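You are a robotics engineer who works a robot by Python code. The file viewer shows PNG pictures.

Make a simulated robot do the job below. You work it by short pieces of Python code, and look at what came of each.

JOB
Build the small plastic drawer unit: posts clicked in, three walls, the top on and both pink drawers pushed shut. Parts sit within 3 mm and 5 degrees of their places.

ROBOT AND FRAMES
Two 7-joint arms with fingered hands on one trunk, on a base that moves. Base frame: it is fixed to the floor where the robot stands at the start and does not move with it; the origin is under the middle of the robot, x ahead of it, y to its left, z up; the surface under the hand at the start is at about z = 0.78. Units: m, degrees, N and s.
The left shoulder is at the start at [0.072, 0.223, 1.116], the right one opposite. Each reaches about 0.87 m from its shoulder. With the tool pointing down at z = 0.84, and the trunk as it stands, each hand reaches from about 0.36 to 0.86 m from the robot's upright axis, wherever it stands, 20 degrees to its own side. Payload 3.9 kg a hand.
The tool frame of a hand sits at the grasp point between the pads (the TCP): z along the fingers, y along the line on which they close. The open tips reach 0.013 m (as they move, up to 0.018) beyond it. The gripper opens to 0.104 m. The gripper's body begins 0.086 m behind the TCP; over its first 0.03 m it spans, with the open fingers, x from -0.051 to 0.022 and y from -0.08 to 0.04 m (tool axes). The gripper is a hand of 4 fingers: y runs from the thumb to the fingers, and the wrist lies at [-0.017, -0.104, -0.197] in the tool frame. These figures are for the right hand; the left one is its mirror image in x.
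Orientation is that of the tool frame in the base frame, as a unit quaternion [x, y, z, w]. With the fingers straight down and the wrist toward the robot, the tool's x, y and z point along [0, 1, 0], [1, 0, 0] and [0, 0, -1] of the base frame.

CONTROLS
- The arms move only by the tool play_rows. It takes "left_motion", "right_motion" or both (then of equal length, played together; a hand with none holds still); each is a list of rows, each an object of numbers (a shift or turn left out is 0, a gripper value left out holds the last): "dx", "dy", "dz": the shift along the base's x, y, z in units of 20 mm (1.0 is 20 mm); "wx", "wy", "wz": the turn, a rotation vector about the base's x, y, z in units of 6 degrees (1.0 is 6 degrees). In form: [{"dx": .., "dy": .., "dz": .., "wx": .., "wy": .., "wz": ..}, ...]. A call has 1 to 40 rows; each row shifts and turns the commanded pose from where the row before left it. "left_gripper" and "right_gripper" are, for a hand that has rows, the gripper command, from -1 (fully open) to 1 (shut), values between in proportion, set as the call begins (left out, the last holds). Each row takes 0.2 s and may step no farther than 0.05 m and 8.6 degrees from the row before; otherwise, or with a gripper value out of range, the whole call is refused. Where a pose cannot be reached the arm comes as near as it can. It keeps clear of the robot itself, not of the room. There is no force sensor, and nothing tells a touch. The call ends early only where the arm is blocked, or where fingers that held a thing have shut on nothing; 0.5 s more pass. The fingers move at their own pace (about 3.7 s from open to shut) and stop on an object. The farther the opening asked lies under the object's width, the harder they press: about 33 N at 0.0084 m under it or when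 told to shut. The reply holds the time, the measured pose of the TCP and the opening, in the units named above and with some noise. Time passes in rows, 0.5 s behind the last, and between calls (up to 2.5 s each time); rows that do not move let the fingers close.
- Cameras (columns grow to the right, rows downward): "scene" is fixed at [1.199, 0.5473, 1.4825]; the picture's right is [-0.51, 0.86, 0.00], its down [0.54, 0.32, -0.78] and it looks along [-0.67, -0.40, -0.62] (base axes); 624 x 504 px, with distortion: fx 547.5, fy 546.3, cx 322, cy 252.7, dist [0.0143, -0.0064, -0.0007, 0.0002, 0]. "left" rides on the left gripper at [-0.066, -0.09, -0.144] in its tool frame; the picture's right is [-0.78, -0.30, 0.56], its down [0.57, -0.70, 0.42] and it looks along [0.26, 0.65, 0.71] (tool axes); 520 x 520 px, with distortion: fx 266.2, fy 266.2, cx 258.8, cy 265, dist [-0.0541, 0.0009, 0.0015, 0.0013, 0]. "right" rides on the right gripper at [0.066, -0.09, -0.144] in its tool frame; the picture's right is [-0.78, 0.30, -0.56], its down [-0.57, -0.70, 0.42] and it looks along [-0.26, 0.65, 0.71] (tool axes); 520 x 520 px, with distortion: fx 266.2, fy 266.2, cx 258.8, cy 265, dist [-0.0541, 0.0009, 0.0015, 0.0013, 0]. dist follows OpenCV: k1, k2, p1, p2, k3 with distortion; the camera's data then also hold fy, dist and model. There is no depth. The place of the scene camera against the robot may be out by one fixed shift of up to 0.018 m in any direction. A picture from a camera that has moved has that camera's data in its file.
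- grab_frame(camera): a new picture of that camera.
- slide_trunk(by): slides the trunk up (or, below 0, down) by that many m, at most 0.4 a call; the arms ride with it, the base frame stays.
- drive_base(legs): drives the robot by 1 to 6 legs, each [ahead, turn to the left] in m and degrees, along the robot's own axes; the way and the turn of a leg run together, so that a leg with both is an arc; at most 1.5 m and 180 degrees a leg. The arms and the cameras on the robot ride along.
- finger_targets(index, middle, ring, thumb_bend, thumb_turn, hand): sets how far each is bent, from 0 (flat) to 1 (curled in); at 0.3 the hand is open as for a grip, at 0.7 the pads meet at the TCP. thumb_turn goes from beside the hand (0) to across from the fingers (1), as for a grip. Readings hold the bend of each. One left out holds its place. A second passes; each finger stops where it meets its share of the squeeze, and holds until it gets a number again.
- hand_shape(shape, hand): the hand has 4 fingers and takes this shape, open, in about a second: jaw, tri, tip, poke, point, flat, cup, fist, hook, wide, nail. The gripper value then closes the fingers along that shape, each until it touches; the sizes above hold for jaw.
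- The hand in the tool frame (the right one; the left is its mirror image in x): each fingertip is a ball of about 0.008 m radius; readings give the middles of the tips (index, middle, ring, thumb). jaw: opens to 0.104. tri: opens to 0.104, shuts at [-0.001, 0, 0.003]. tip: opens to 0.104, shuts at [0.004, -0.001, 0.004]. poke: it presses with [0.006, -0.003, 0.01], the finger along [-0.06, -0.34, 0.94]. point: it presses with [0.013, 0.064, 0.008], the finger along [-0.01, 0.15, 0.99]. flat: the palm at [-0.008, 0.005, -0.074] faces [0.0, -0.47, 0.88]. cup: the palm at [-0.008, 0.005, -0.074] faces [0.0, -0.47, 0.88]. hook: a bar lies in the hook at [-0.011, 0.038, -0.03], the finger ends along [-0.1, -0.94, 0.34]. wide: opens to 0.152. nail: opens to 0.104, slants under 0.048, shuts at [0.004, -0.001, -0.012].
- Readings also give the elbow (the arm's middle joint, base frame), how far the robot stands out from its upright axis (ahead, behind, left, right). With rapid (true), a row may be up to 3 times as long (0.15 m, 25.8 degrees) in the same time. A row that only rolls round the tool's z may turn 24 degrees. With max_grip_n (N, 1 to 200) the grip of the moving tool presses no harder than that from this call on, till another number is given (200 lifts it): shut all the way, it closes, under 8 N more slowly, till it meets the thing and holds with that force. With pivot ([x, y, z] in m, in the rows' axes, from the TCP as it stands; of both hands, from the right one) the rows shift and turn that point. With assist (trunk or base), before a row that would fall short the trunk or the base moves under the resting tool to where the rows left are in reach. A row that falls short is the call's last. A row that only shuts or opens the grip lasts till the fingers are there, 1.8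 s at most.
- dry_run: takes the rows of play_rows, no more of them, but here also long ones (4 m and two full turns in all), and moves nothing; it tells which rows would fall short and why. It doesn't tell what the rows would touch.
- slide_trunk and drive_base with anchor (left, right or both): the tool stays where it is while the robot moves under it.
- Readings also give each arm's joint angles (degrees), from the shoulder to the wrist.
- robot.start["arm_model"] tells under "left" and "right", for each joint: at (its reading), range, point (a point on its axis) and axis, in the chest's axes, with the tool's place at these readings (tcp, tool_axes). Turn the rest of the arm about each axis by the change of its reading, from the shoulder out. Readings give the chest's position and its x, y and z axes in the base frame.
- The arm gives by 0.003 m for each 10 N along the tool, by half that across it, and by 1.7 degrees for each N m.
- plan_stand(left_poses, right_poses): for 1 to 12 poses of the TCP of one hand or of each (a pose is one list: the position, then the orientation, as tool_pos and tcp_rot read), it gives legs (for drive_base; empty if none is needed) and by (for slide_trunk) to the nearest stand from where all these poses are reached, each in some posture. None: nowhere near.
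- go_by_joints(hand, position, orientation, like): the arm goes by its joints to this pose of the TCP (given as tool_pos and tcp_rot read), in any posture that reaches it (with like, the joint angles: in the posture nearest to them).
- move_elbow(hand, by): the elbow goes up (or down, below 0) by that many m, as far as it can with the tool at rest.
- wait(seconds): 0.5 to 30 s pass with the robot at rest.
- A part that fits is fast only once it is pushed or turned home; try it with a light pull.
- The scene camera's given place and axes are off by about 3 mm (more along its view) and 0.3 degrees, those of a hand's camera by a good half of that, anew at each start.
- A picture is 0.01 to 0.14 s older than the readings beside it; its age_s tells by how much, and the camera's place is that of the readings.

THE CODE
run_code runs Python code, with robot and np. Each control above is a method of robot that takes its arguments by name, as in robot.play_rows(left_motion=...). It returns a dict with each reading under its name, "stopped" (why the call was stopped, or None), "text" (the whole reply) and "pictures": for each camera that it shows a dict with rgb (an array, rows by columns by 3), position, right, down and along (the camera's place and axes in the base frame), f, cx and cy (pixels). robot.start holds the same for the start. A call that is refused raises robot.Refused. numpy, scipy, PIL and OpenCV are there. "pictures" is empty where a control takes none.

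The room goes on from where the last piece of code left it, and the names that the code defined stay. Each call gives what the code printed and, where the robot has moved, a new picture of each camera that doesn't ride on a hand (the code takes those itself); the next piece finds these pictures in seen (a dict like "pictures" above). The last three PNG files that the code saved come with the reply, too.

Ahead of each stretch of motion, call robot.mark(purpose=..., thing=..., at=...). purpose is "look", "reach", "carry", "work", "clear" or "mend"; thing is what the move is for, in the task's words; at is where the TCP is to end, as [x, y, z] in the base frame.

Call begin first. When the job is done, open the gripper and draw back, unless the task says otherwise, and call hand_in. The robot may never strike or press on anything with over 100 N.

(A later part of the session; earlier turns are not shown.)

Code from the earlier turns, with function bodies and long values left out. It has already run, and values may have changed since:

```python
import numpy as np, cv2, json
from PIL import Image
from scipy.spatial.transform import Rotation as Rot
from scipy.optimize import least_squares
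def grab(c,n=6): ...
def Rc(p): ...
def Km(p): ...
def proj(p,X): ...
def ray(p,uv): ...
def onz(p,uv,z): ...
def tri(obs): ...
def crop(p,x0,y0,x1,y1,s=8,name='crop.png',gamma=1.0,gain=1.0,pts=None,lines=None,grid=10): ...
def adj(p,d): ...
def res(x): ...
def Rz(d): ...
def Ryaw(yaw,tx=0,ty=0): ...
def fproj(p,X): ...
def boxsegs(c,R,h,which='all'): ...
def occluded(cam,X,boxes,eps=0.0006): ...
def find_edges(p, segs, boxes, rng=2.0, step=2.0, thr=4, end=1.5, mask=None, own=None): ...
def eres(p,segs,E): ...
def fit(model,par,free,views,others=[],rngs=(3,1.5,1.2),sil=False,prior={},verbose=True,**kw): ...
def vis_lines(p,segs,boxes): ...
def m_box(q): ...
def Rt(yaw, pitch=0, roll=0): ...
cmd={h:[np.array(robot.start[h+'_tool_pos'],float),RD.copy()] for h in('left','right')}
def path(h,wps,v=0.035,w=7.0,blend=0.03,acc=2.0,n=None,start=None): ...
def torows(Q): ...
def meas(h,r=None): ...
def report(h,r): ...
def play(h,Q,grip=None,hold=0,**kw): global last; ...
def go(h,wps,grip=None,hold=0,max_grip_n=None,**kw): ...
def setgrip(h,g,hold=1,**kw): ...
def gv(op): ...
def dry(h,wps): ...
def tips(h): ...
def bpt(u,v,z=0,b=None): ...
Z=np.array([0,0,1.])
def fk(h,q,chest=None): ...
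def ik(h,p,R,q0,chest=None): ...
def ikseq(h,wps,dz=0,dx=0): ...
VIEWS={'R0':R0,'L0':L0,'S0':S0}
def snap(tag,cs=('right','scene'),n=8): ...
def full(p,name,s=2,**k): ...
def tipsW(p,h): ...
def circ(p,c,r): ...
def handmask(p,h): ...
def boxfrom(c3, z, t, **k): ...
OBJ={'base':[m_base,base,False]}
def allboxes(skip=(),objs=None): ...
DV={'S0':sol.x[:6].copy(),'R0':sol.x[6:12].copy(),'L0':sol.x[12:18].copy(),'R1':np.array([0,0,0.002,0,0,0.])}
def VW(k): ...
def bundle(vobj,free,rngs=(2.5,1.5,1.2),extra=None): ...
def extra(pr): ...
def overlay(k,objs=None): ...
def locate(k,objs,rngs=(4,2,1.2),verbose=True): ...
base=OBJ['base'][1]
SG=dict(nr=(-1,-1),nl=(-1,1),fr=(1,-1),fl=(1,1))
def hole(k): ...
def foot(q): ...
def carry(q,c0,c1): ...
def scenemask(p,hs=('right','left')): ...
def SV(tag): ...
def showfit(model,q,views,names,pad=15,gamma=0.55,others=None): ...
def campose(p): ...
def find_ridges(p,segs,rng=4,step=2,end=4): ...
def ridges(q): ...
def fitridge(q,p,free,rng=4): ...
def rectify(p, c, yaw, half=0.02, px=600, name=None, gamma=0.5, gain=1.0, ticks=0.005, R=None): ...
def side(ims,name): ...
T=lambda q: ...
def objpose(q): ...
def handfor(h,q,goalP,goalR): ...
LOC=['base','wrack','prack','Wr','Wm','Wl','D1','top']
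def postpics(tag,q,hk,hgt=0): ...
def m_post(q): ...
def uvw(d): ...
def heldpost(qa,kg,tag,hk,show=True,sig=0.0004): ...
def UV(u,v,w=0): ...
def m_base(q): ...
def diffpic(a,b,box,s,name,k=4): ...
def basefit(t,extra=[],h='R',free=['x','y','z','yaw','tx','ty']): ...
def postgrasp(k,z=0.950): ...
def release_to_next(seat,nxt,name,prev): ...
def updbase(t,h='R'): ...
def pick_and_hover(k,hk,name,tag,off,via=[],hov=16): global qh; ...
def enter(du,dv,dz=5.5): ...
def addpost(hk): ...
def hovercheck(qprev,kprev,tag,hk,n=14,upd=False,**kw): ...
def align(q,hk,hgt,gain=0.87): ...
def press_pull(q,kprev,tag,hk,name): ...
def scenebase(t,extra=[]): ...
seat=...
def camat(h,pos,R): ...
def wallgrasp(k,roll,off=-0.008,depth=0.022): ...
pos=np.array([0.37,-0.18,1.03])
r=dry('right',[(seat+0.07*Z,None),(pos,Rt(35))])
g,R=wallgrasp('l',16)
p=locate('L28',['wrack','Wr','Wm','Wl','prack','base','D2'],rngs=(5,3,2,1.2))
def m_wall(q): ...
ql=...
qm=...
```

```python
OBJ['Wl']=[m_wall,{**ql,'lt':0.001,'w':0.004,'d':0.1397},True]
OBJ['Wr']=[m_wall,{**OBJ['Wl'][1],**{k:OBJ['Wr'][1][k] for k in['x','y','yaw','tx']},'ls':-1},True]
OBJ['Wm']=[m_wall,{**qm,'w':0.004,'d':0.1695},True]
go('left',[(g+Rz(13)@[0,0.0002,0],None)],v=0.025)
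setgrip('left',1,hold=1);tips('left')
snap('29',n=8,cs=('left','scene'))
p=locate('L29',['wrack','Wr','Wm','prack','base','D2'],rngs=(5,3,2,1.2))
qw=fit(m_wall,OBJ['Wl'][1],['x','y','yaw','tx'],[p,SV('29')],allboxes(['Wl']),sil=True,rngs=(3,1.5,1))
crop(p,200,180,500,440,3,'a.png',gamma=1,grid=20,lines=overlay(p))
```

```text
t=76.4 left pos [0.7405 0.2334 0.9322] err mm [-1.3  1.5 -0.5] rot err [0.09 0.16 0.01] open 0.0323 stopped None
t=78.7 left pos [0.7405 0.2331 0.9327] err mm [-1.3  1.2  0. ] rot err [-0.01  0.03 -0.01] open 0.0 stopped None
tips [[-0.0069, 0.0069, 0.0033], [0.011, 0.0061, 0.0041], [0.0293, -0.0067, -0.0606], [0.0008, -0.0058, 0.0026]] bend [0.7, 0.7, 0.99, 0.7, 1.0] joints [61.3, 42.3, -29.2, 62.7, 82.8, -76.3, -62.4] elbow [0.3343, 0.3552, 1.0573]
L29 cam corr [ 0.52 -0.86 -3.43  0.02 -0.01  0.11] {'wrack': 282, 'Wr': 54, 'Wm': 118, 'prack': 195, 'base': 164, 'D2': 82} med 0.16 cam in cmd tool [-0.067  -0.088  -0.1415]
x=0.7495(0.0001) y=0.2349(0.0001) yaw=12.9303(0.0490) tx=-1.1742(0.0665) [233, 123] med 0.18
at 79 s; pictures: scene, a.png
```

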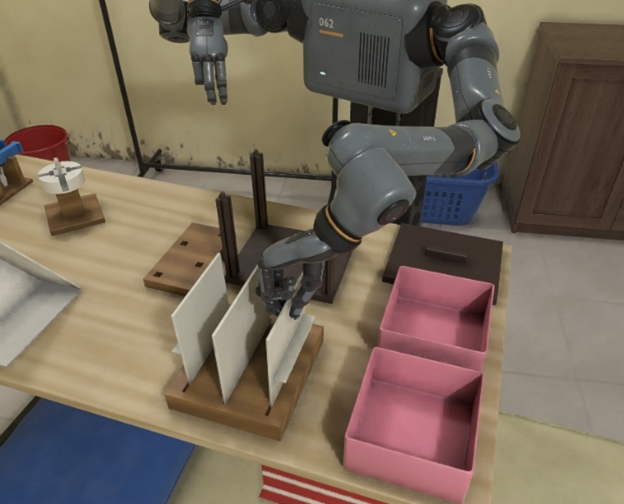

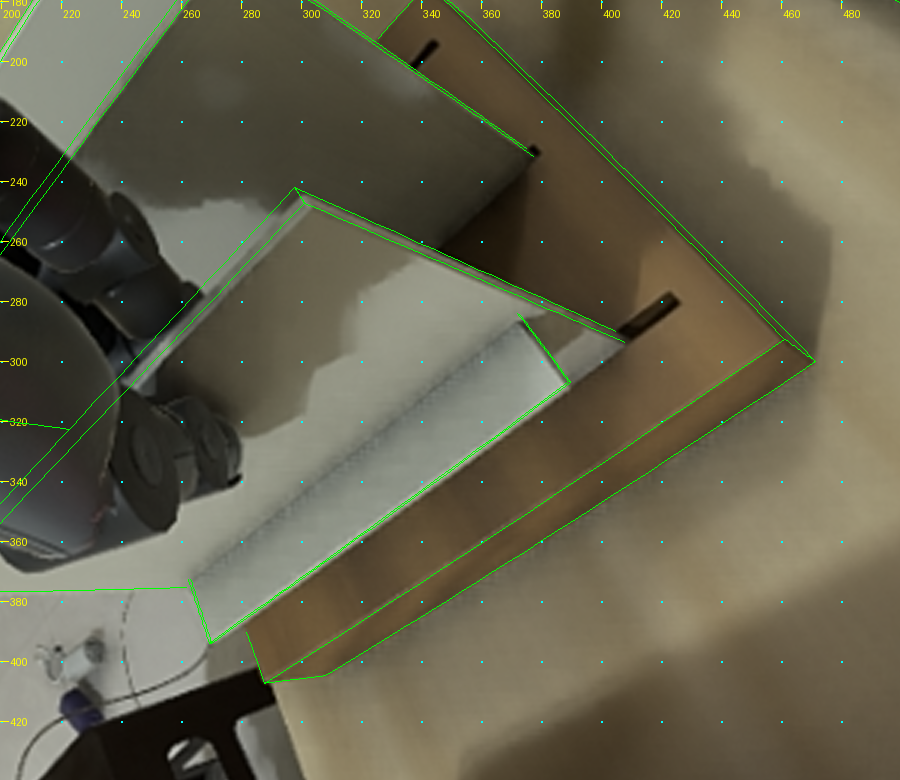

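```python
qw=dict(qw);qw.update(t=0.166,which='all');OBJ.pop('Wl')
def wallgoal(sidek,hb,t=0.166):
    u,v,dy=dict(right=(0,-base['hw']/2,0),back=(base['hd']/2,0,90),left=(0,base['hw']/2,0))[sidek]
    return bpt(u,v,hb+t),Rz(base['yaw']+dy)
tg,Rg=handfor('left',{**qw,'tx':0},*wallgoal('right',0))
robot.mark(purpose='carry',thing='first side wall',at=tg.tolist())
c=cmd['left'][0].copy()
go('left',[(c+0.06*Z,None),(c+Rz(13)@[-0.03,0,0.225],None),(tg+0.205*Z,Rg),(tg+0.195*Z,None)],v=0.03,blend=0.03,acc=3.5);tips('left')
snap('30',n=10,cs=('left','scene','right'))
POSTS=['Qnr','Qnl','Qfr','Qfl']
p=locate('L30',['wrack','Wr','Wm','prack','base']+POSTS,rngs=(4,2,1.2))
q0=carry(qw,campose(VW('L29')),campose(p))
DV['R30']=DV['R27'];pr=locate('R30',LOC[1:5]+['D1','D2','top','base'])
showfit(m_wall,q0,[p,pr,VW('S30')],['a.png','b.png','c.png'],gamma=0.8,pad=25,others=POSTS)
```

```text
t=83.5 left pos [ 0.5236 -0.0126  1.1364] err mm [ 0.5  0.3 -1.3] rot err [-0.06  0.11 -0.04] open 0.0 stopped None
tips [[-0.007, 0.0072, 0.0048], [0.011, 0.0045, 0.0026], [0.0298, -0.0033, -0.0645], [0.0003, -0.0083, 0.0021]] bend [0.7, 0.71, 1.0, 0.7, 1.0] joints [74.0, 42.1, -32.0, 114.2, 79.8, -89.6, -0.1] elbow [0.3541, 0.3374, 1.1151]
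L30 cam corr [ 1.67 -1.09 -5.4   0.09  0.13  0.01] {'wrack': 112, 'Wr': 97, 'Wm': 34, 'prack': 126, 'base': 145, 'Qnr': 50, 'Qnl': 0, 'Qfr': 52, 'Qfl': 11} med 0.15 cam in cmd tool [-0.0649 -0.0877 -0.139 ]
R30 cam corr [ 0.94 -0.61  3.95 -0.03  0.06  0.04] {'wrack': 98, 'prack': 68, 'Wr': 53, 'Wm': 27, 'D1': 111, 'D2': 64, 'top': 91, 'base': 187} med 0.14 cam in cmd tool [ 0.0644 -0.0897 -0.1477]
at 84 s; pictures: scene, a.png, b.png, c.png
```

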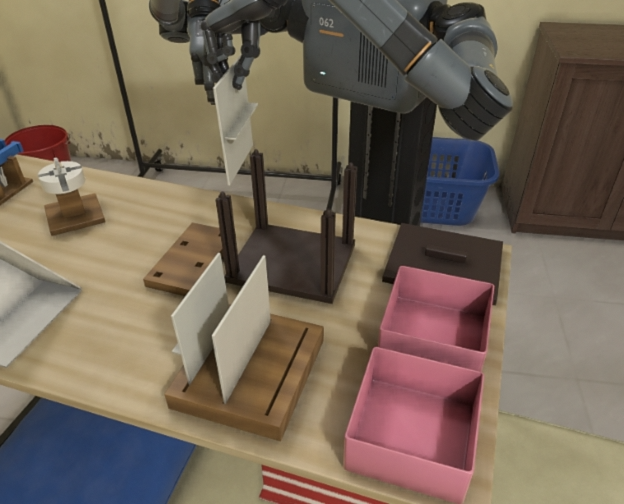

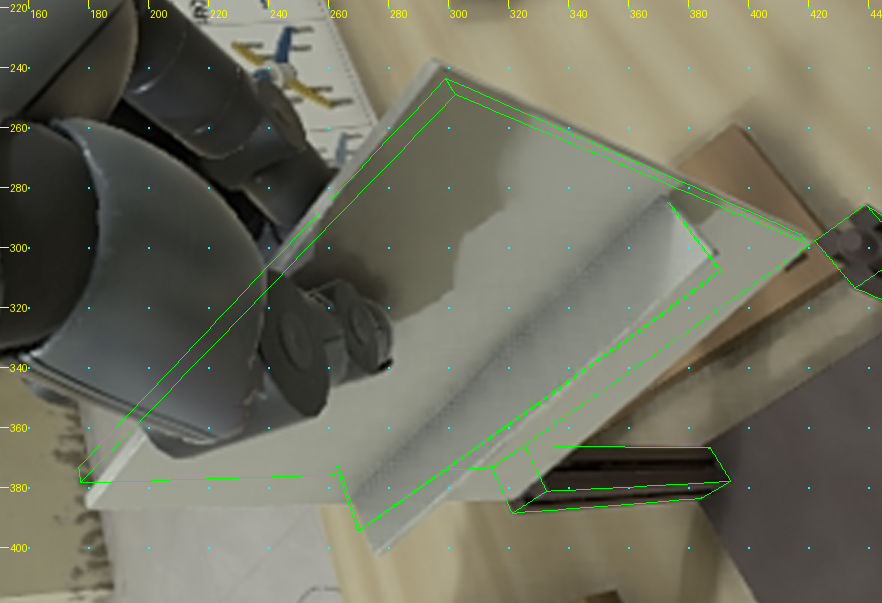

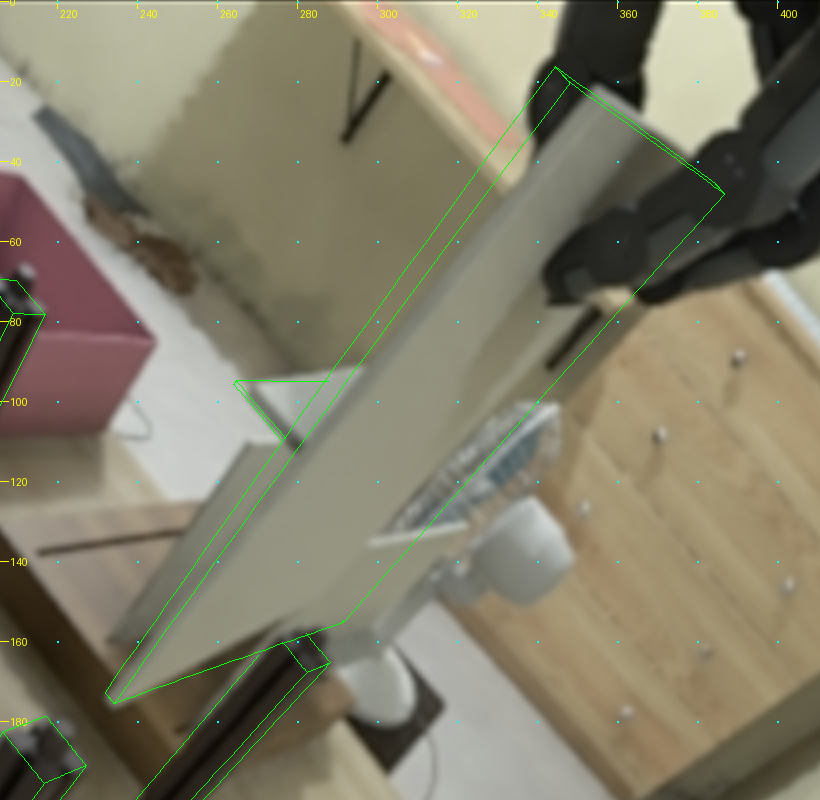

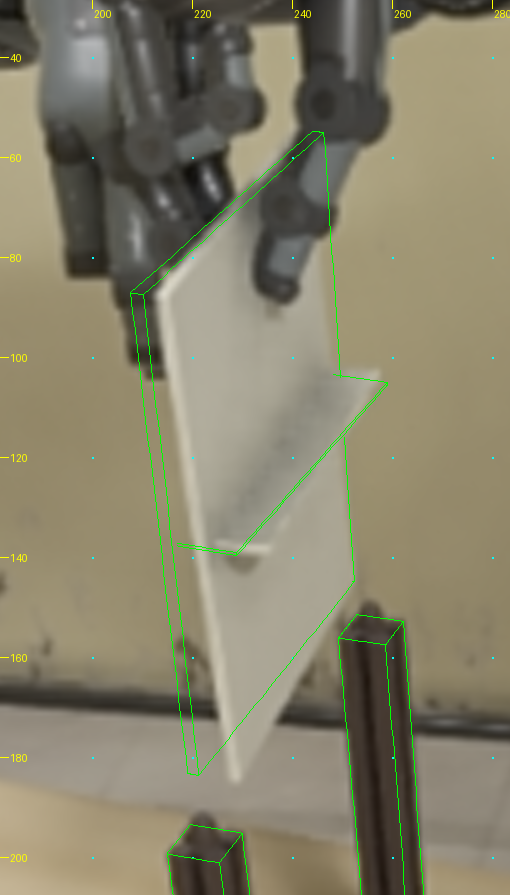

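```python
def wallends(q):
    P_,R=objpose(q);return [P_+R@[s*q['d']/2,0,-q['t']] for s in(-1,1)]
def wallreport(q,sidek):
    G,Rg=wallgoal(sidek,0.1695,0);e=[Rg.T@(a-G)*1e3 for a in wallends(q)]
    rv=np.degrees(Rot.from_matrix(Rg.T@objpose(q)[1]).as_rotvec())
    print('along %.2f | across near %.2f far %.2f | height near %.2f far %.2f | rot (lean,inplane,yaw)'%((e[0][0]+e[1][0])/2,e[0][1],e[1][1],e[0][2],e[1][2]),np.round(rv,2));return e
def RV(t):
    p=VW('R'+t);m=np.zeros((520,520),np.uint8);st=p['state'];tl,Rl=meas('left',st);Tl=tipsW(p,'left')
    for a in Tl:
        for b in (tl+Rl@[0.01,0.04,-0.05],tl+Rl@[0.0,-0.04,-0.05]):
            u=fproj(p,[a,b])
            if (u>-900).all(): cv2.line(m,tuple(map(int,u[0])),tuple(map(int,u[1])),1,int(2*0.02*330/np.linalg.norm(a-p['position'])))
    p['mask']=p['mask']|(m>0);return p
q1=dict(q0);q1['yaw']+=6;q1['y']+=0.002;q1['tx']+=1.5
F6=['x','y','z','yaw','tx','ty']
vs=[p,RV('30'),SV('30')]
q30=fit(m_wall,q1,F6+['t'],vs,allboxes(),sil=True,rngs=(4,2.5,1.5,1))
wallreport(q30,'right')
showfit(m_wall,q30,vs,['a.png','b.png','c.png'],gamma=0.8,pad=35,others=POSTS)
```

```text
x=0.5325(0.0001) y=-0.0082(0.0001) z=1.1583(0.0001) yaw=20.4394(0.0364) tx=0.2628(0.0435) ty=1.0470(0.0597) t=0.1686(0.0002) [229, 129, 104] med 0.16
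along -0.68 | across near -4.29 far 9.11 | height near 22.44 far 20.28 | rot (lean,inplane,yaw) [0.57 0.92 5.5 ]
at 84 s; pictures: a.png, b.png, c.png
```

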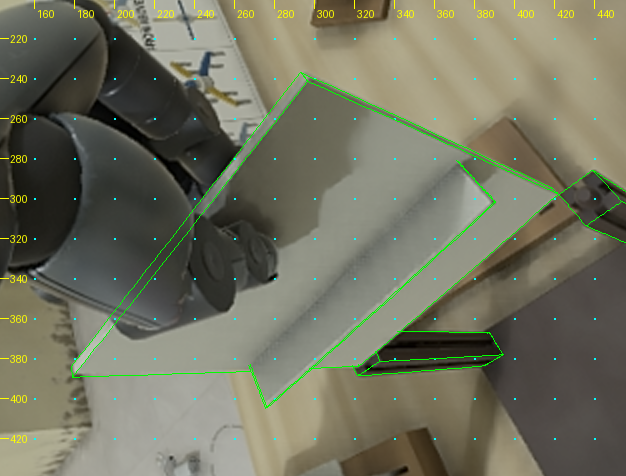

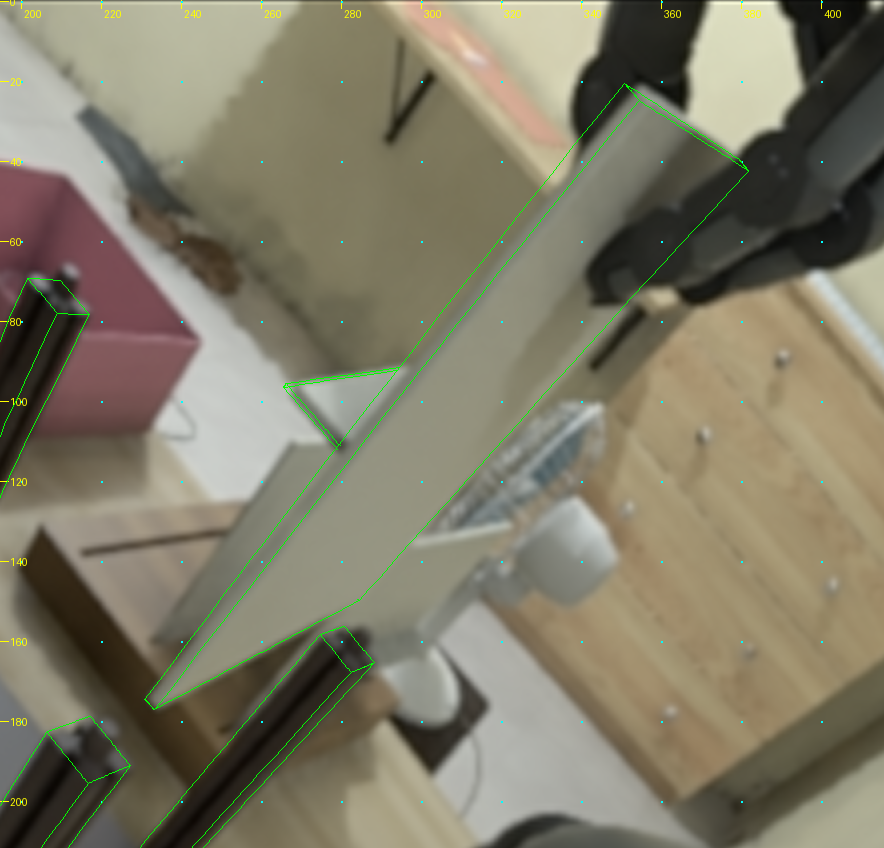

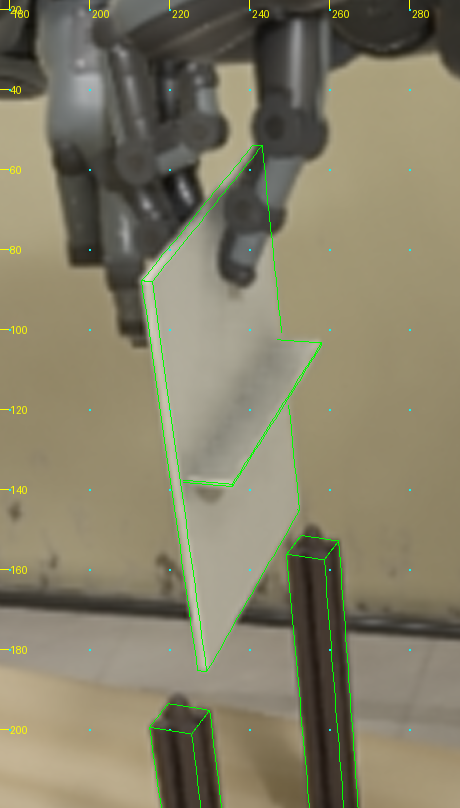

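```python
q30['t']=0.168
s,R=handfor('left',q30,*wallgoal('right',0.1695+0.004,0.168))
go('left',[(s+0.010*Z,R),(s,None)],n=5,blend=0.004);tips('left')
def m_postq(q):
    S,B=m_post(q);return S,[(B[0][0],B[0][1],B[0][2]+[0.0004,0.0004,0])]
def jointfit(tag,held,heldfree,static,hs='LR',unitfree=['x','y','yaw'],rngs=(2.5,1.5,1.0),prior=None,verbose=True):
    # held: [model,params] or None. Unit = base + parts tied to it (UNIT). Camera poses of hands are free.
    vk=[h+tag for h in hs];masks={}
    for k in vk:
        if 'mask' not in VIEWS[k]: VIEWS[k]['mask']=handmask(VIEWS[k],'right' if k[0]=='R' else 'left')
        masks[k]=RV(tag)['mask'] if k[0]=='R' else VIEWS[k]['mask']
    sv=SV(tag);masks['S'+tag]=sv['mask'];d0={k:DV[k].copy() for k in vk};hq=dict(held[1]) if held else {};h0=dict(hq);b0=dict(base)
    def objs(bq,hq):
        o={k:OBJ[k] for k in static};o['base']=[m_base,bq,False]
        for k,f in UNIT.items(): o[k]=f(bq)
        if held:o['held']=[held[0],hq,True]
        return o
    for rng in rngs:
        O=objs(base,hq);bx=sum([o[0](o[1])[1] for o in O.values()],[])+allboxes(list(O));Es={}
        for k in vk+['S'+tag]:
            p=VW(k)
            for n,o in O.items():
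                if k[0]=='S' and n in static: continue
                sg,b=o[0](o[1]);E=find_edges(p,sg,bx,rng=rng,step=3 if n in static else 2,mask=masks[k],own=b if o[2] else None,thr=3)
                if len(E):Es[k,n]=E
        nv=6*len(vk);x0=np.r_[np.concatenate([DV[k] for k in vk]),[base[k] for k in unitfree],[hq[k] for k in heldfree]]
        ssg={n:OBJ[n][0](OBJ[n][1])[0] for n in static}
        def f(x):
            bq={**base,**dict(zip(unitfree,x[nv:]))};h2={**hq,**dict(zip(heldfree,x[nv+len(unitfree):]))};O=objs(bq,h2)
            sg={n:(ssg[n] if n in ssg else o[0](o[1])[0]) for n,o in O.items()};ps={k:adj(VIEWS[k],x[6*i:6*i+6]) for i,k in enumerate(vk)};ps['S'+tag]=sv
            r=[eres(ps[k],sg[n],E)/(0.45 if n in static else 0.3) for (k,n),E in Es.items()]
            r+=[np.r_[(x[6*i:6*i+3]-d0[k][:3])/0.0015,(x[6*i+3:6*i+6]-d0[k][3:])/0.003] for i,k in enumerate(vk)]
            r+=[[(h2[k]-h0[k])/s for k,s in (prior or {}).items()]]
            return np.concatenate(r)
        so=least_squares(f,x0,loss='cauchy',f_scale=max(1,rng/1.3),x_scale='jac',max_nfev=25)
        for i,k in enumerate(vk):DV[k]=so.x[6*i:6*i+6].copy()
        base.update(zip(unitfree,so.x[nv:]));hq.update(zip(heldfree,so.x[nv+len(unitfree):]))
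    for k,f_ in UNIT.items():OBJ[k]=f_(base)
    if verbose:
        print('unit',{k:round(float(base[k]),4) for k in unitfree},'held',{k:round(float(hq[k]),4) for k in heldfree})
        O=objs(base,hq)
        for k in vk+['S'+tag]: print(' ',k,np.round(DV[k]*[1e3,1e3,1e3,57.3,57.3,57.3],2) if k in DV else '',{n:(len(E),round(float(np.median(abs(eres(VW(k),O[n][0](O[n][1])[0],E)))),2)) for (kk,n),E in Es.items() if kk==k and n not in static})
    return hq
def mkpost(hk):
    def f(b):
        h_=bpt(SG[hk][0]*b['hd']/2,SG[hk][1]*b['hw']/2,0.1695,b);return [m_box,dict(x=h_[0],y=h_[1],z=h_[2],yaw=b['yaw'],d=0.019,w=0.019,t=0.1695,tx=0,ty=0,which='notop'),True]
    return f
UNIT={'Q'+k:mkpost(k) for k in SG}
def wallcheck(qprev,prevtag,tag,sidek,static,n=10,free=F6,pics=True,rngs=(2.5,1.5,1.0)):
    snap(tag,n=n,cs=('left','scene','right'))
    DV['R'+tag]=np.r_[VW('R'+prevtag)['position']-VIEWS['R'+tag]['position'],Rot.from_matrix(Rc(VW('R'+prevtag)).T@Rc(VIEWS['R'+tag])).as_rotvec()]
    DV['L'+tag]=DV['L'+prevtag].copy()
    OBJ['held']=[m_wall,carry(qprev,campose(VW('L'+prevtag)),campose(VW('L'+tag))),True]
    p=locate('L'+tag,static+['base']+list(UNIT),verbose=False,rngs=(3,1.5));OBJ.pop('held')
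    q0=carry(qprev,campose(VW('L'+prevtag)),campose(p))
    q=jointfit(tag,[m_wall,q0],free,static,rngs=rngs,prior=dict(x=.002,y=.002,z=.001));wallreport(q,sidek)
    if pics: wallpics(q,tag,sidek)
    return q
def wallpics(q,tag,sidek,hgt=0.1695):
    hk=dict(right=('nr','fr'),back=('fr','fl'),left=('nl','fl'))[sidek];ims=[];sg,b=m_wall(q)
    for k,hw in(('L',18),('R',18),('S',12)):
        p=VW(k+tag);col=[]
        for h_ in hk:
            u=np.clip(fproj(p,hole(h_)+hgt*Z)[0],0,600).astype(int);c=hole(h_)+0.1695*Z;Rb=Rz(base['yaw'])
            gs=[[c+Rb@(Rz(a)@[0.01,s*0.0026,0]),c+Rb@(Rz(a)@[0.005,s*0.0026,0])] for a in(0,90,180,270) for s in(-1,1)]
            col.append(crop(p,int(u[0])-hw,int(u[1])-hw,int(u[0])+hw,int(u[1])+hw,180//hw,None,gamma=0.65,grid=0,lines=vis_lines(p,sg+gs,b+allboxes())))
        ims.append(col)
    o=Image.new('RGB',(1080,720))
    for i,col in enumerate(ims):
        for j,im in enumerate(col):o.paste(im,(360*i,360*j))
    o.save('a.png')
ST=['wrack','prack','Wr','Wm','D1','D2','top']
q31=wallcheck(q30,'30','31','right',ST,free=F6+['t'])
side([rectify(VW('L31'),hole(k)+0.1695*Z,base['yaw'],px=500,gamma=.7,gain=1.2) for k in('nr','fr')],'b.png')
```

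```text
t=84.9 left pos [ 0.5208 -0.0116  1.1184] err mm [-0.4  1.9 -1.3] rot err [-0.13 -0.    0.15] open 0.0 stopped None
tips [[-0.007, 0.0072, 0.0048], [0.0108, 0.0062, 0.0035], [0.0298, -0.0033, -0.0645], [0.0003, -0.0083, 0.0021]] bend [0.7, 0.71, 1.0, 0.7, 1.0] joints [70.3, 42.6, -31.3, 116.1, 80.5, -87.1, -5.7] elbow [0.3494, 0.346, 1.0983]
unit {'x': 0.5066, 'y': 0.0786, 'yaw': 14.9885} held {'x': 0.5295, 'y': -0.0095, 'z': 1.14, 'yaw': 14.9103, 'tx': 0.2917, 'ty': -0.0654, 't': 0.1677}
  L31 [ 1.24 -1.86 -4.36  0.09 -0.03  0.12] {'base': (184, 0.1), 'Qnr': (56, 0.17), 'Qfr': (67, 0.21), 'Qfl': (7, 0.07), 'held': (233, 0.14)}
  R31 [-0.04 -0.08  2.89 -0.01 -0.03 -0.03] {'base': (243, 0.18), 'Qnr': (87, 0.2), 'Qnl': (96, 0.15), 'Qfr': (76, 0.22), 'Qfl': (87, 0.17), 'held': (119, 0.14)}
  S31  {'base': (183, 0.11), 'Qnr': (70, 0.12), 'Qnl': (77, 0.17), 'Qfr': (70, 0.11), 'Qfl': (67, 0.05), 'held': (109, 0.13)}
along -0.30 | across near 1.35 far 1.16 | height near 3.65 far 3.99 | rot (lean,inplane,yaw) [ 0.26 -0.14 -0.08]
at 85 s; pictures: scene, a.png, b.png
```

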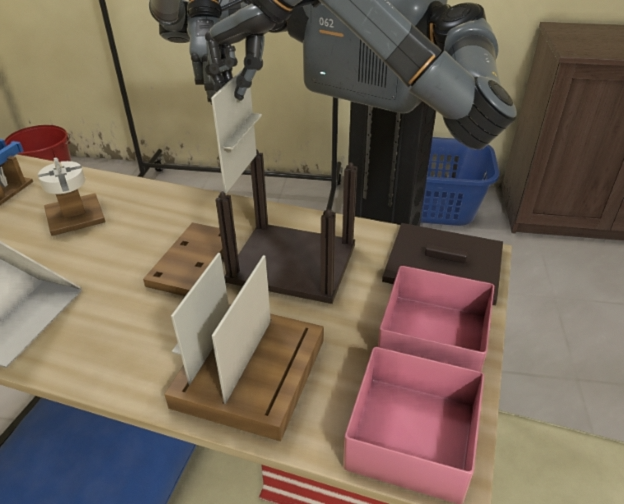

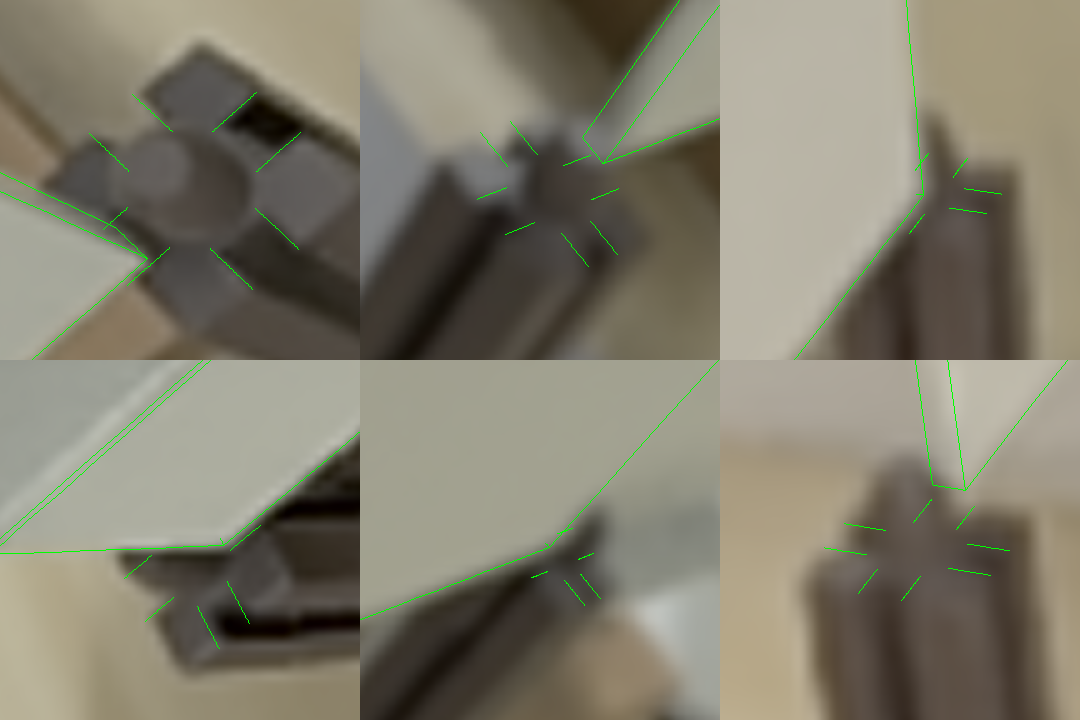

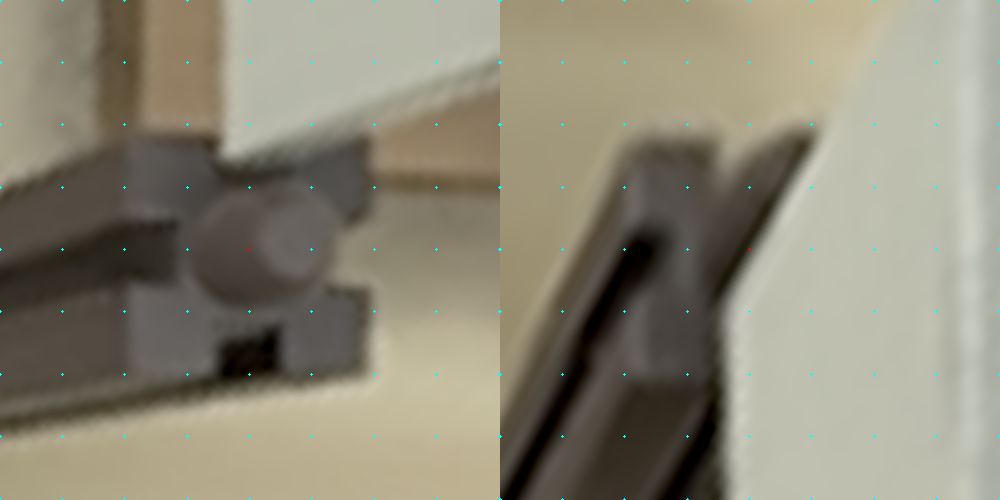

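```python
c=cmd['left'][0].copy()
go('left',[(c+UV(0,-1.15,-1),None),(c+UV(0,-1.15,-7),None)],n=5,blend=0.0007)
q32=wallcheck(q31,'31','32','right',ST)
```

```text
t=86.3 left pos [ 0.5221 -0.0128  1.1116] err mm [ 0.6  1.8 -1.1] rot err [-0.13 -0.    0.15] open 0.0 stopped None
unit {'x': 0.5066, 'y': 0.0787, 'yaw': 14.9821} held {'x': 0.5302, 'y': -0.011, 'z': 1.1333, 'yaw': 14.8879, 'tx': 0.3454, 'ty': -0.068}
  L32 [ 0.97 -2.85 -4.75  0.21 -0.08  0.25] {'base': (181, 0.09), 'Qnr': (54, 0.16), 'Qfr': (68, 0.18), 'Qfl': (2, 0.14), 'held': (225, 0.14)}
  R32 [-0.12 -0.07  2.79 -0.02 -0.05 -0.05] {'base': (239, 0.17), 'Qnr': (87, 0.2), 'Qnl': (95, 0.17), 'Qfr': (69, 0.23), 'Qfl': (85, 0.19), 'held': (116, 0.15)}
  S32  {'base': (183, 0.11), 'Qnr': (68, 0.13), 'Qnl': (77, 0.17), 'Qfr': (70, 0.12), 'Qfl': (69, 0.06), 'held': (108, 0.13)}
along 0.13 | across near -0.13 far -0.36 | height near -3.01 far -2.63 | rot (lean,inplane,yaw) [ 0.32 -0.15 -0.09]
at 86 s; pictures: scene, a.png
```

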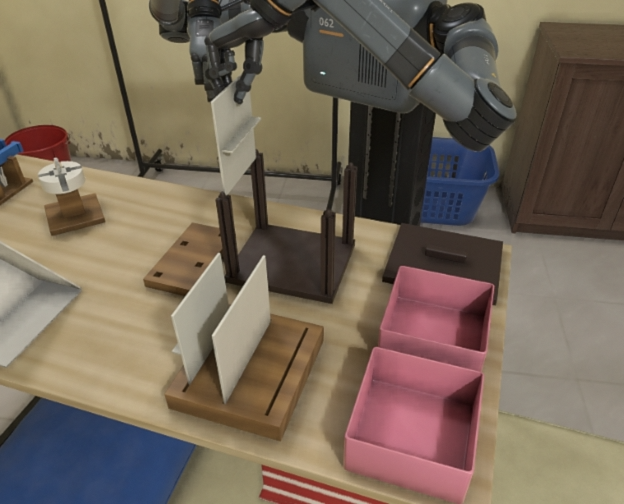

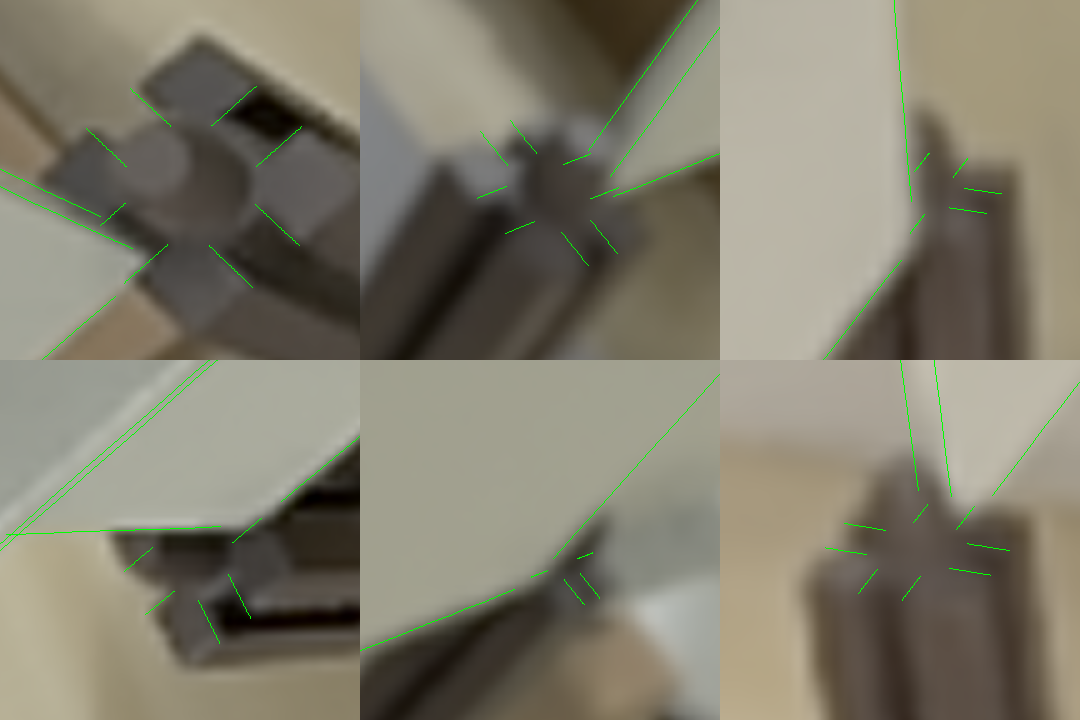

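```python
def slide_wall(q,sidek,name):
    s,R=handfor('left',q,*wallgoal(sidek,0.0,q['t']))
    e0=meas('left')[0][2]-cmd['left'][0][2]
    go('left',[(cmd['left'][0]-0.009*Z,None)],n=2)
    e1=meas('left')[0][2]-cmd['left'][0][2]
    if e1-e0>0.004: print('BLOCKED');return None
    go('left',[(s+0.11*Z,R),(s,None)],v=0.016,acc=2);return s
seatw=slide_wall(q32,'right','first side wall')
q33=wallcheck(q32,'32','33','right',ST,pics=False)
crop(VW('L33'),120,150,480,460,3,'a.png',gamma=0.7,grid=0)
crop(VW('R33'),80,40,320,280,3,'b.png',gamma=0.7,grid=0)
```

```text
t=87.1 left pos [ 0.5207 -0.0139  1.1029] err mm [-0.8  0.7 -0.8] rot err [-0.13 -0.    0.15] open 0.0 stopped None
t=89.9 left pos [ 0.5236 -0.0124  0.9451] err mm [ 2.1  1.1 -0.9] rot err [-0.01 -0.09  0.03] open 0.0 stopped None
unit {'x': 0.5074, 'y': 0.0788, 'yaw': 15.3771} held {'x': 0.5319, 'y': -0.0092, 'z': 0.9678, 'yaw': 15.3743, 'tx': -0.0826, 'ty': -0.2963}
  L33 [ 1.33 -1.01 -3.14  0.07 -0.08  0.19] {'base': (203, 0.13), 'Qnr': (145, 0.16), 'Qfr': (76, 0.09), 'held': (138, 0.08)}
  R33 [ 0.83  0.79  3.93 -0.11  0.09 -0.03] {'base': (214, 0.14), 'Qnr': (83, 0.08), 'Qnl': (86, 0.13), 'Qfr': (12, 0.19), 'Qfl': (89, 0.21), 'held': (30, 0.17)}
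  S33  {'base': (157, 0.17), 'Qnr': (27, 0.07), 'Qnl': (79, 0.16), 'Qfr': (72, 0.14), 'Qfl': (76, 0.06), 'held': (42, 0.15)}
along 1.00 | across near -0.23 far -0.24 | height near -168.65 far -168.01 | rot (lean,inplane,yaw) [-0.16 -0.26 -0.  ]
at 90 s; pictures: scene, a.png, b.png
```

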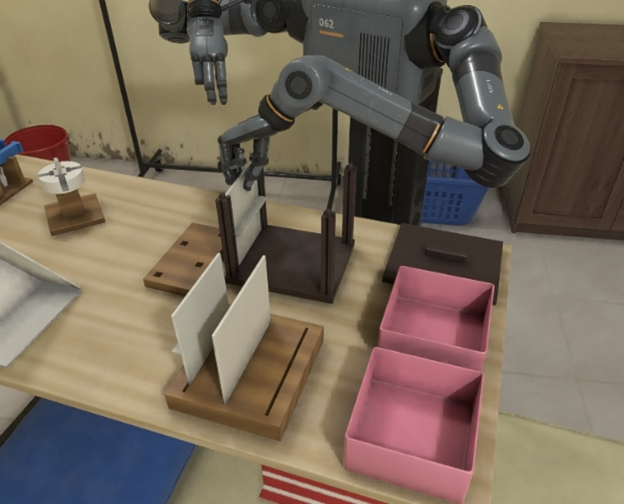

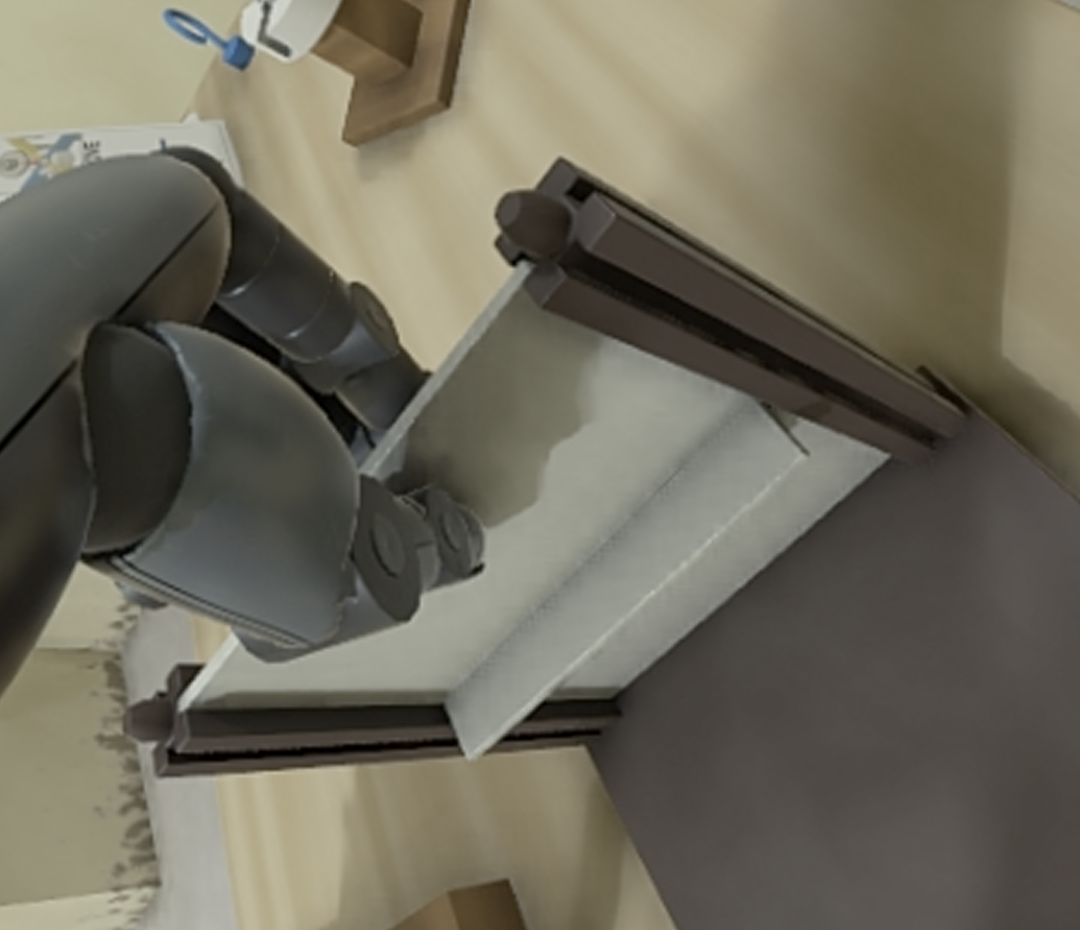

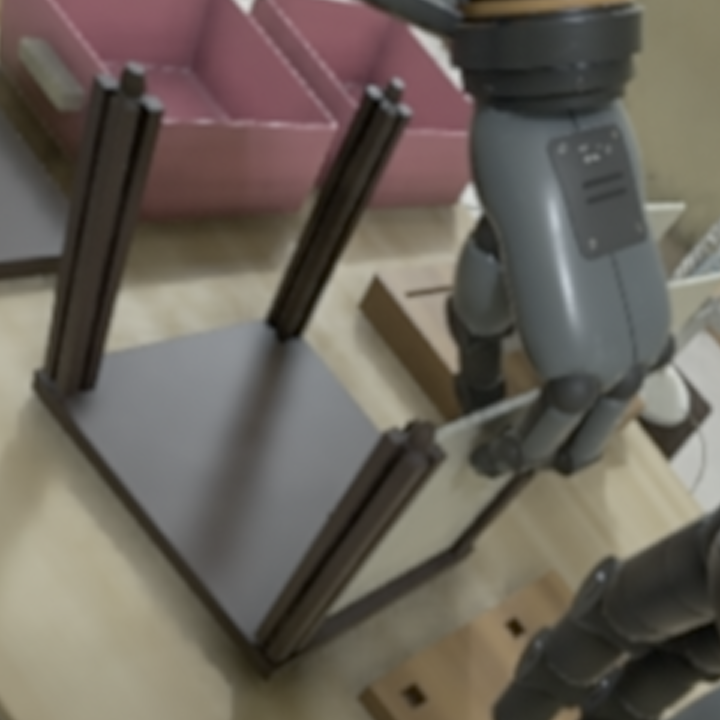

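```python
def mkwall(sidek,q):
    def f(b):
        u,v,dy=dict(right=(0,-b['hw']/2,0),back=(b['hd']/2,0,90),left=(0,b['hw']/2,0))[sidek];c=bpt(u,v,0.1677,b)
        return [m_wall,{**q,'x':c[0],'y':c[1],'z':c[2],'yaw':b['yaw']+dy,'tx':0,'ty':0,'t':0.1677},True]
    return f
def wallgrasp(k,roll=16,off=-0.008,depth=0.022):
    q=OBJ['W'+k][1];return T(q)+Rz(q['yaw'])@[off,-0.0008,-depth],Rt(q['yaw']-90-5.5,0,roll)
def wall_to_next(k,name,prev):
    c=cmd['left'][0].copy();go('left',[(c-0.002*Z,None)],n=2)
    robot.mark(purpose='clear',thing=prev,at=(c+0.08*Z).tolist())
    setgrip('left',gv(0.032),hold=1)
    g,R=wallgrasp(k);robot.mark(purpose='reach',thing=name,at=g.tolist())
    go('left',[(c+0.085*Z,None),(g+0.095*Z,R),(g,None)],v=0.035,blend=0.025,acc=2.5)
UNIT['Uright']=mkwall('right',q33);OBJ['Uright']=UNIT['Uright'](base)
g,R=wallgrasp('m');t=bpt(0.0767,-0.008,0.145)
r=dry('left',[(cmd['left'][0]+0.085*Z,None),(g+0.095*Z,R),(g,None),(g+0.06*Z,None),(g+Rz(13)@[-0.02,0,0.225],None),(t+0.205*Z,Rt(base['yaw']-5.5,0,16)),(t,None)])
if r['text'].startswith('every'):
    wall_to_next('m','back wall','first side wall')
    snap('34',n=8,cs=('left','scene','right'))
    p=locate('L34',['wrack','Wr','Wm','prack','base','D2'],rngs=(4,2,1.2))
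    full(p,'a.png',s=2,gamma=0.8,lines=overlay(p))
```

```text
every row is in reach
left fingertips at the last pose, as now bent (base frame): [[0.592, 0.088, 0.937], [0.587, 0.104, 0.943], [0.578, 0.102, 1.013], [0.576, 0.091, 0.941]]
t=90.6 left pos [ 0.5228 -0.0123  0.9449] err mm [1.3 1.2 0.9] rot err [ 0.1  -0.08  0.04] open 0.0 stopped None
t=92.2 left pos [ 0.523  -0.0131  0.9429] err mm [ 1.5  0.4 -1.1] rot err [ 0.1  -0.08  0.04] open 0.034 stopped None
t=96.1 left pos [0.7561 0.1652 0.9301] err mm [-0.6 -0.1 -2.5] rot err [ 0.09 -0.12  0.04] open 0.0341 stopped None
L34 cam corr [-0.56 -1.49 -2.66  0.2   0.01  0.52] {'wrack': 379, 'Wr': 58, 'Wm': 138, 'prack': 126, 'base': 74, 'D2': 0} med 0.22 cam in cmd tool [-0.0681 -0.0877 -0.1409]
at 96 s; pictures: scene, a.png
```

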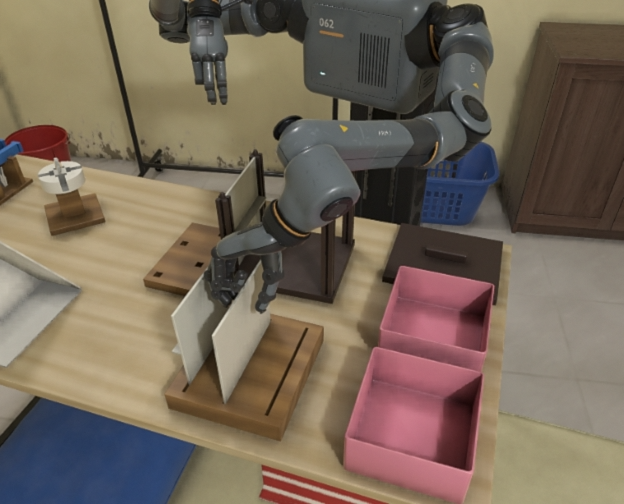

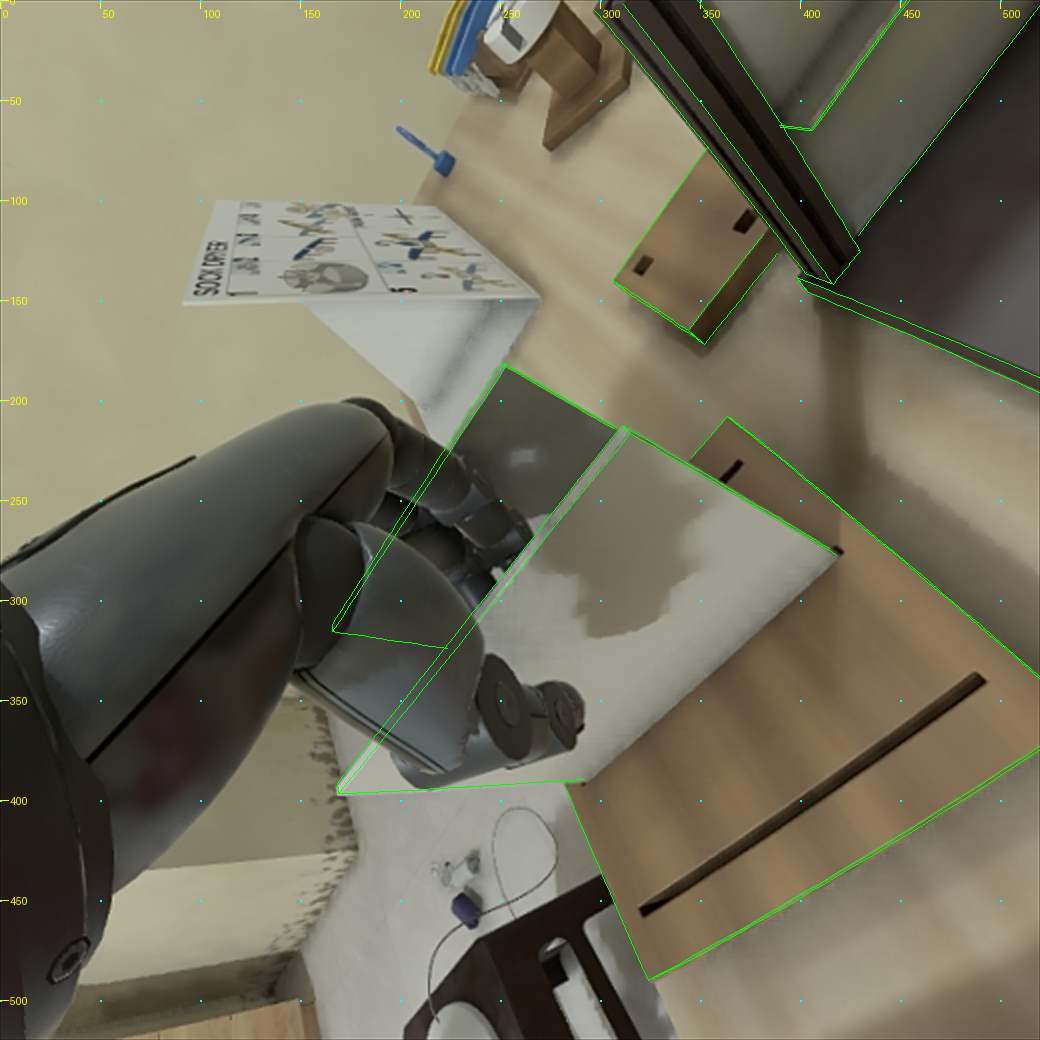

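```python
def wall_pick(k,sidek,name,back=0.02):
    setgrip('left',1,hold=1);tips('left')
    qw={**OBJ.pop('W'+k)[1],'t':0.1677,'which':'all'}
    tg,Rg=handfor('left',qw,*wallgoal(sidek,0,0.1677))
    robot.mark(purpose='carry',thing=name,at=tg.tolist())
    c=cmd['left'][0].copy()
    go('left',[(c+0.06*Z,None),(c+Rz(13)@[-back,0,0.228],None),(tg+0.208*Z,Rg),(tg+0.190*Z,None)],v=0.03,blend=0.025,acc=3.5);tips('left')
    return qw
qw=wall_pick('m','back','back wall')
ST=['wrack','prack','Wr','D1','D2','top']
def wallfirst(qw,gtag,rtag,tag,sidek):
    snap(tag,n=10,cs=('left','scene','right'))
    DV['R'+tag]=np.r_[VW('R'+rtag)['position']-VIEWS['R'+tag]['position'],Rot.from_matrix(Rc(VW('R'+rtag)).T@Rc(VIEWS['R'+tag])).as_rotvec()]
    VIEWS['R'+tag]['mask']=handmask(VIEWS['R'+tag],'right')
    DV['L'+tag]=np.array([0.001,-0.001,-0.004,0,0,0.002])
    OBJ['held']=[m_wall,carry(qw,campose(VW('L'+gtag)),campose(VW('L'+tag))),True]
    p=locate('L'+tag,ST+['base']+list(UNIT),rngs=(4,2,1.2));OBJ.pop('held')
    q0=carry(qw,campose(VW('L'+gtag)),campose(p));vs=[p,RV(tag),SV(tag)]
    q=fit(m_wall,q0,F6,vs,allboxes(),sil=True,rngs=(7,5,3,2,1.2));wallreport(q,sidek)
    showfit(m_wall,q,vs,['a.png','b.png','c.png'],gamma=0.8,pad=25,others=POSTS);return q
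q35=wallfirst(qw,'34','32','35','back')
```

```text
t=98.8 left pos [0.7563 0.1649 0.9299] err mm [-0.4 -0.4 -2.7] rot err [ 0.11 -0.24 -0.08] open 0.0001 stopped None
tips [[-0.0077, 0.0059, 0.0025], [0.0108, 0.0035, 0.0029], [0.0299, -0.0066, -0.0589], [-0.0005, -0.0095, 0.0019]] bend [0.71, 0.71, 0.98, 0.68, 1.0] joints [68.4, 34.9, -34.1, 53.9, 84.2, -75.1, -66.3] elbow [0.3602, 0.3129, 1.0718]
t=104.2 left pos [0.5853 0.09   1.1339] err mm [ 1.  -1.7 -0.7] rot err [ 0.06  0.02 -0.37] open 0.0001 stopped None
tips [[-0.0077, 0.0059, 0.0025], [0.0108, 0.0035, 0.0029], [0.0295, -0.0043, -0.0648], [-0.0005, -0.0095, 0.0019]] bend [0.71, 0.71, 1.0, 0.68, 1.0] joints [95.6, 51.2, -62.8, 105.3, 67.8, -109.3, 70.6] elbow [0.343, 0.3379, 1.2151]
L35 cam corr [ 1.36  3.   -5.49  0.01 -0.01  0.23] {'wrack': 50, 'prack': 58, 'Wr': 80, 'D1': 85, 'D2': 0, 'top': 113, 'base': 160, 'Qnr': 0, 'Qnl': 40, 'Qfr': 39, 'Qfl': 52, 'Uright': 122} med 0.14 cam in cmd tool [-0.0646 -0.0891 -0.1377]
x=0.5787(0.0001) y=0.1006(0.0001) z=1.1575(0.0001) yaw=107.2571(0.0382) tx=-0.4413(0.0349) ty=0.9553(0.0372) [312, 209, 176] med 0.22
along 1.55 | across near 2.53 far 8.10 | height near 21.57 far 21.16 | rot (lean,inplane,yaw) [1.04 0.16 1.88]
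at 104 s; pictures: scene, a.png, b.png, c.png
```

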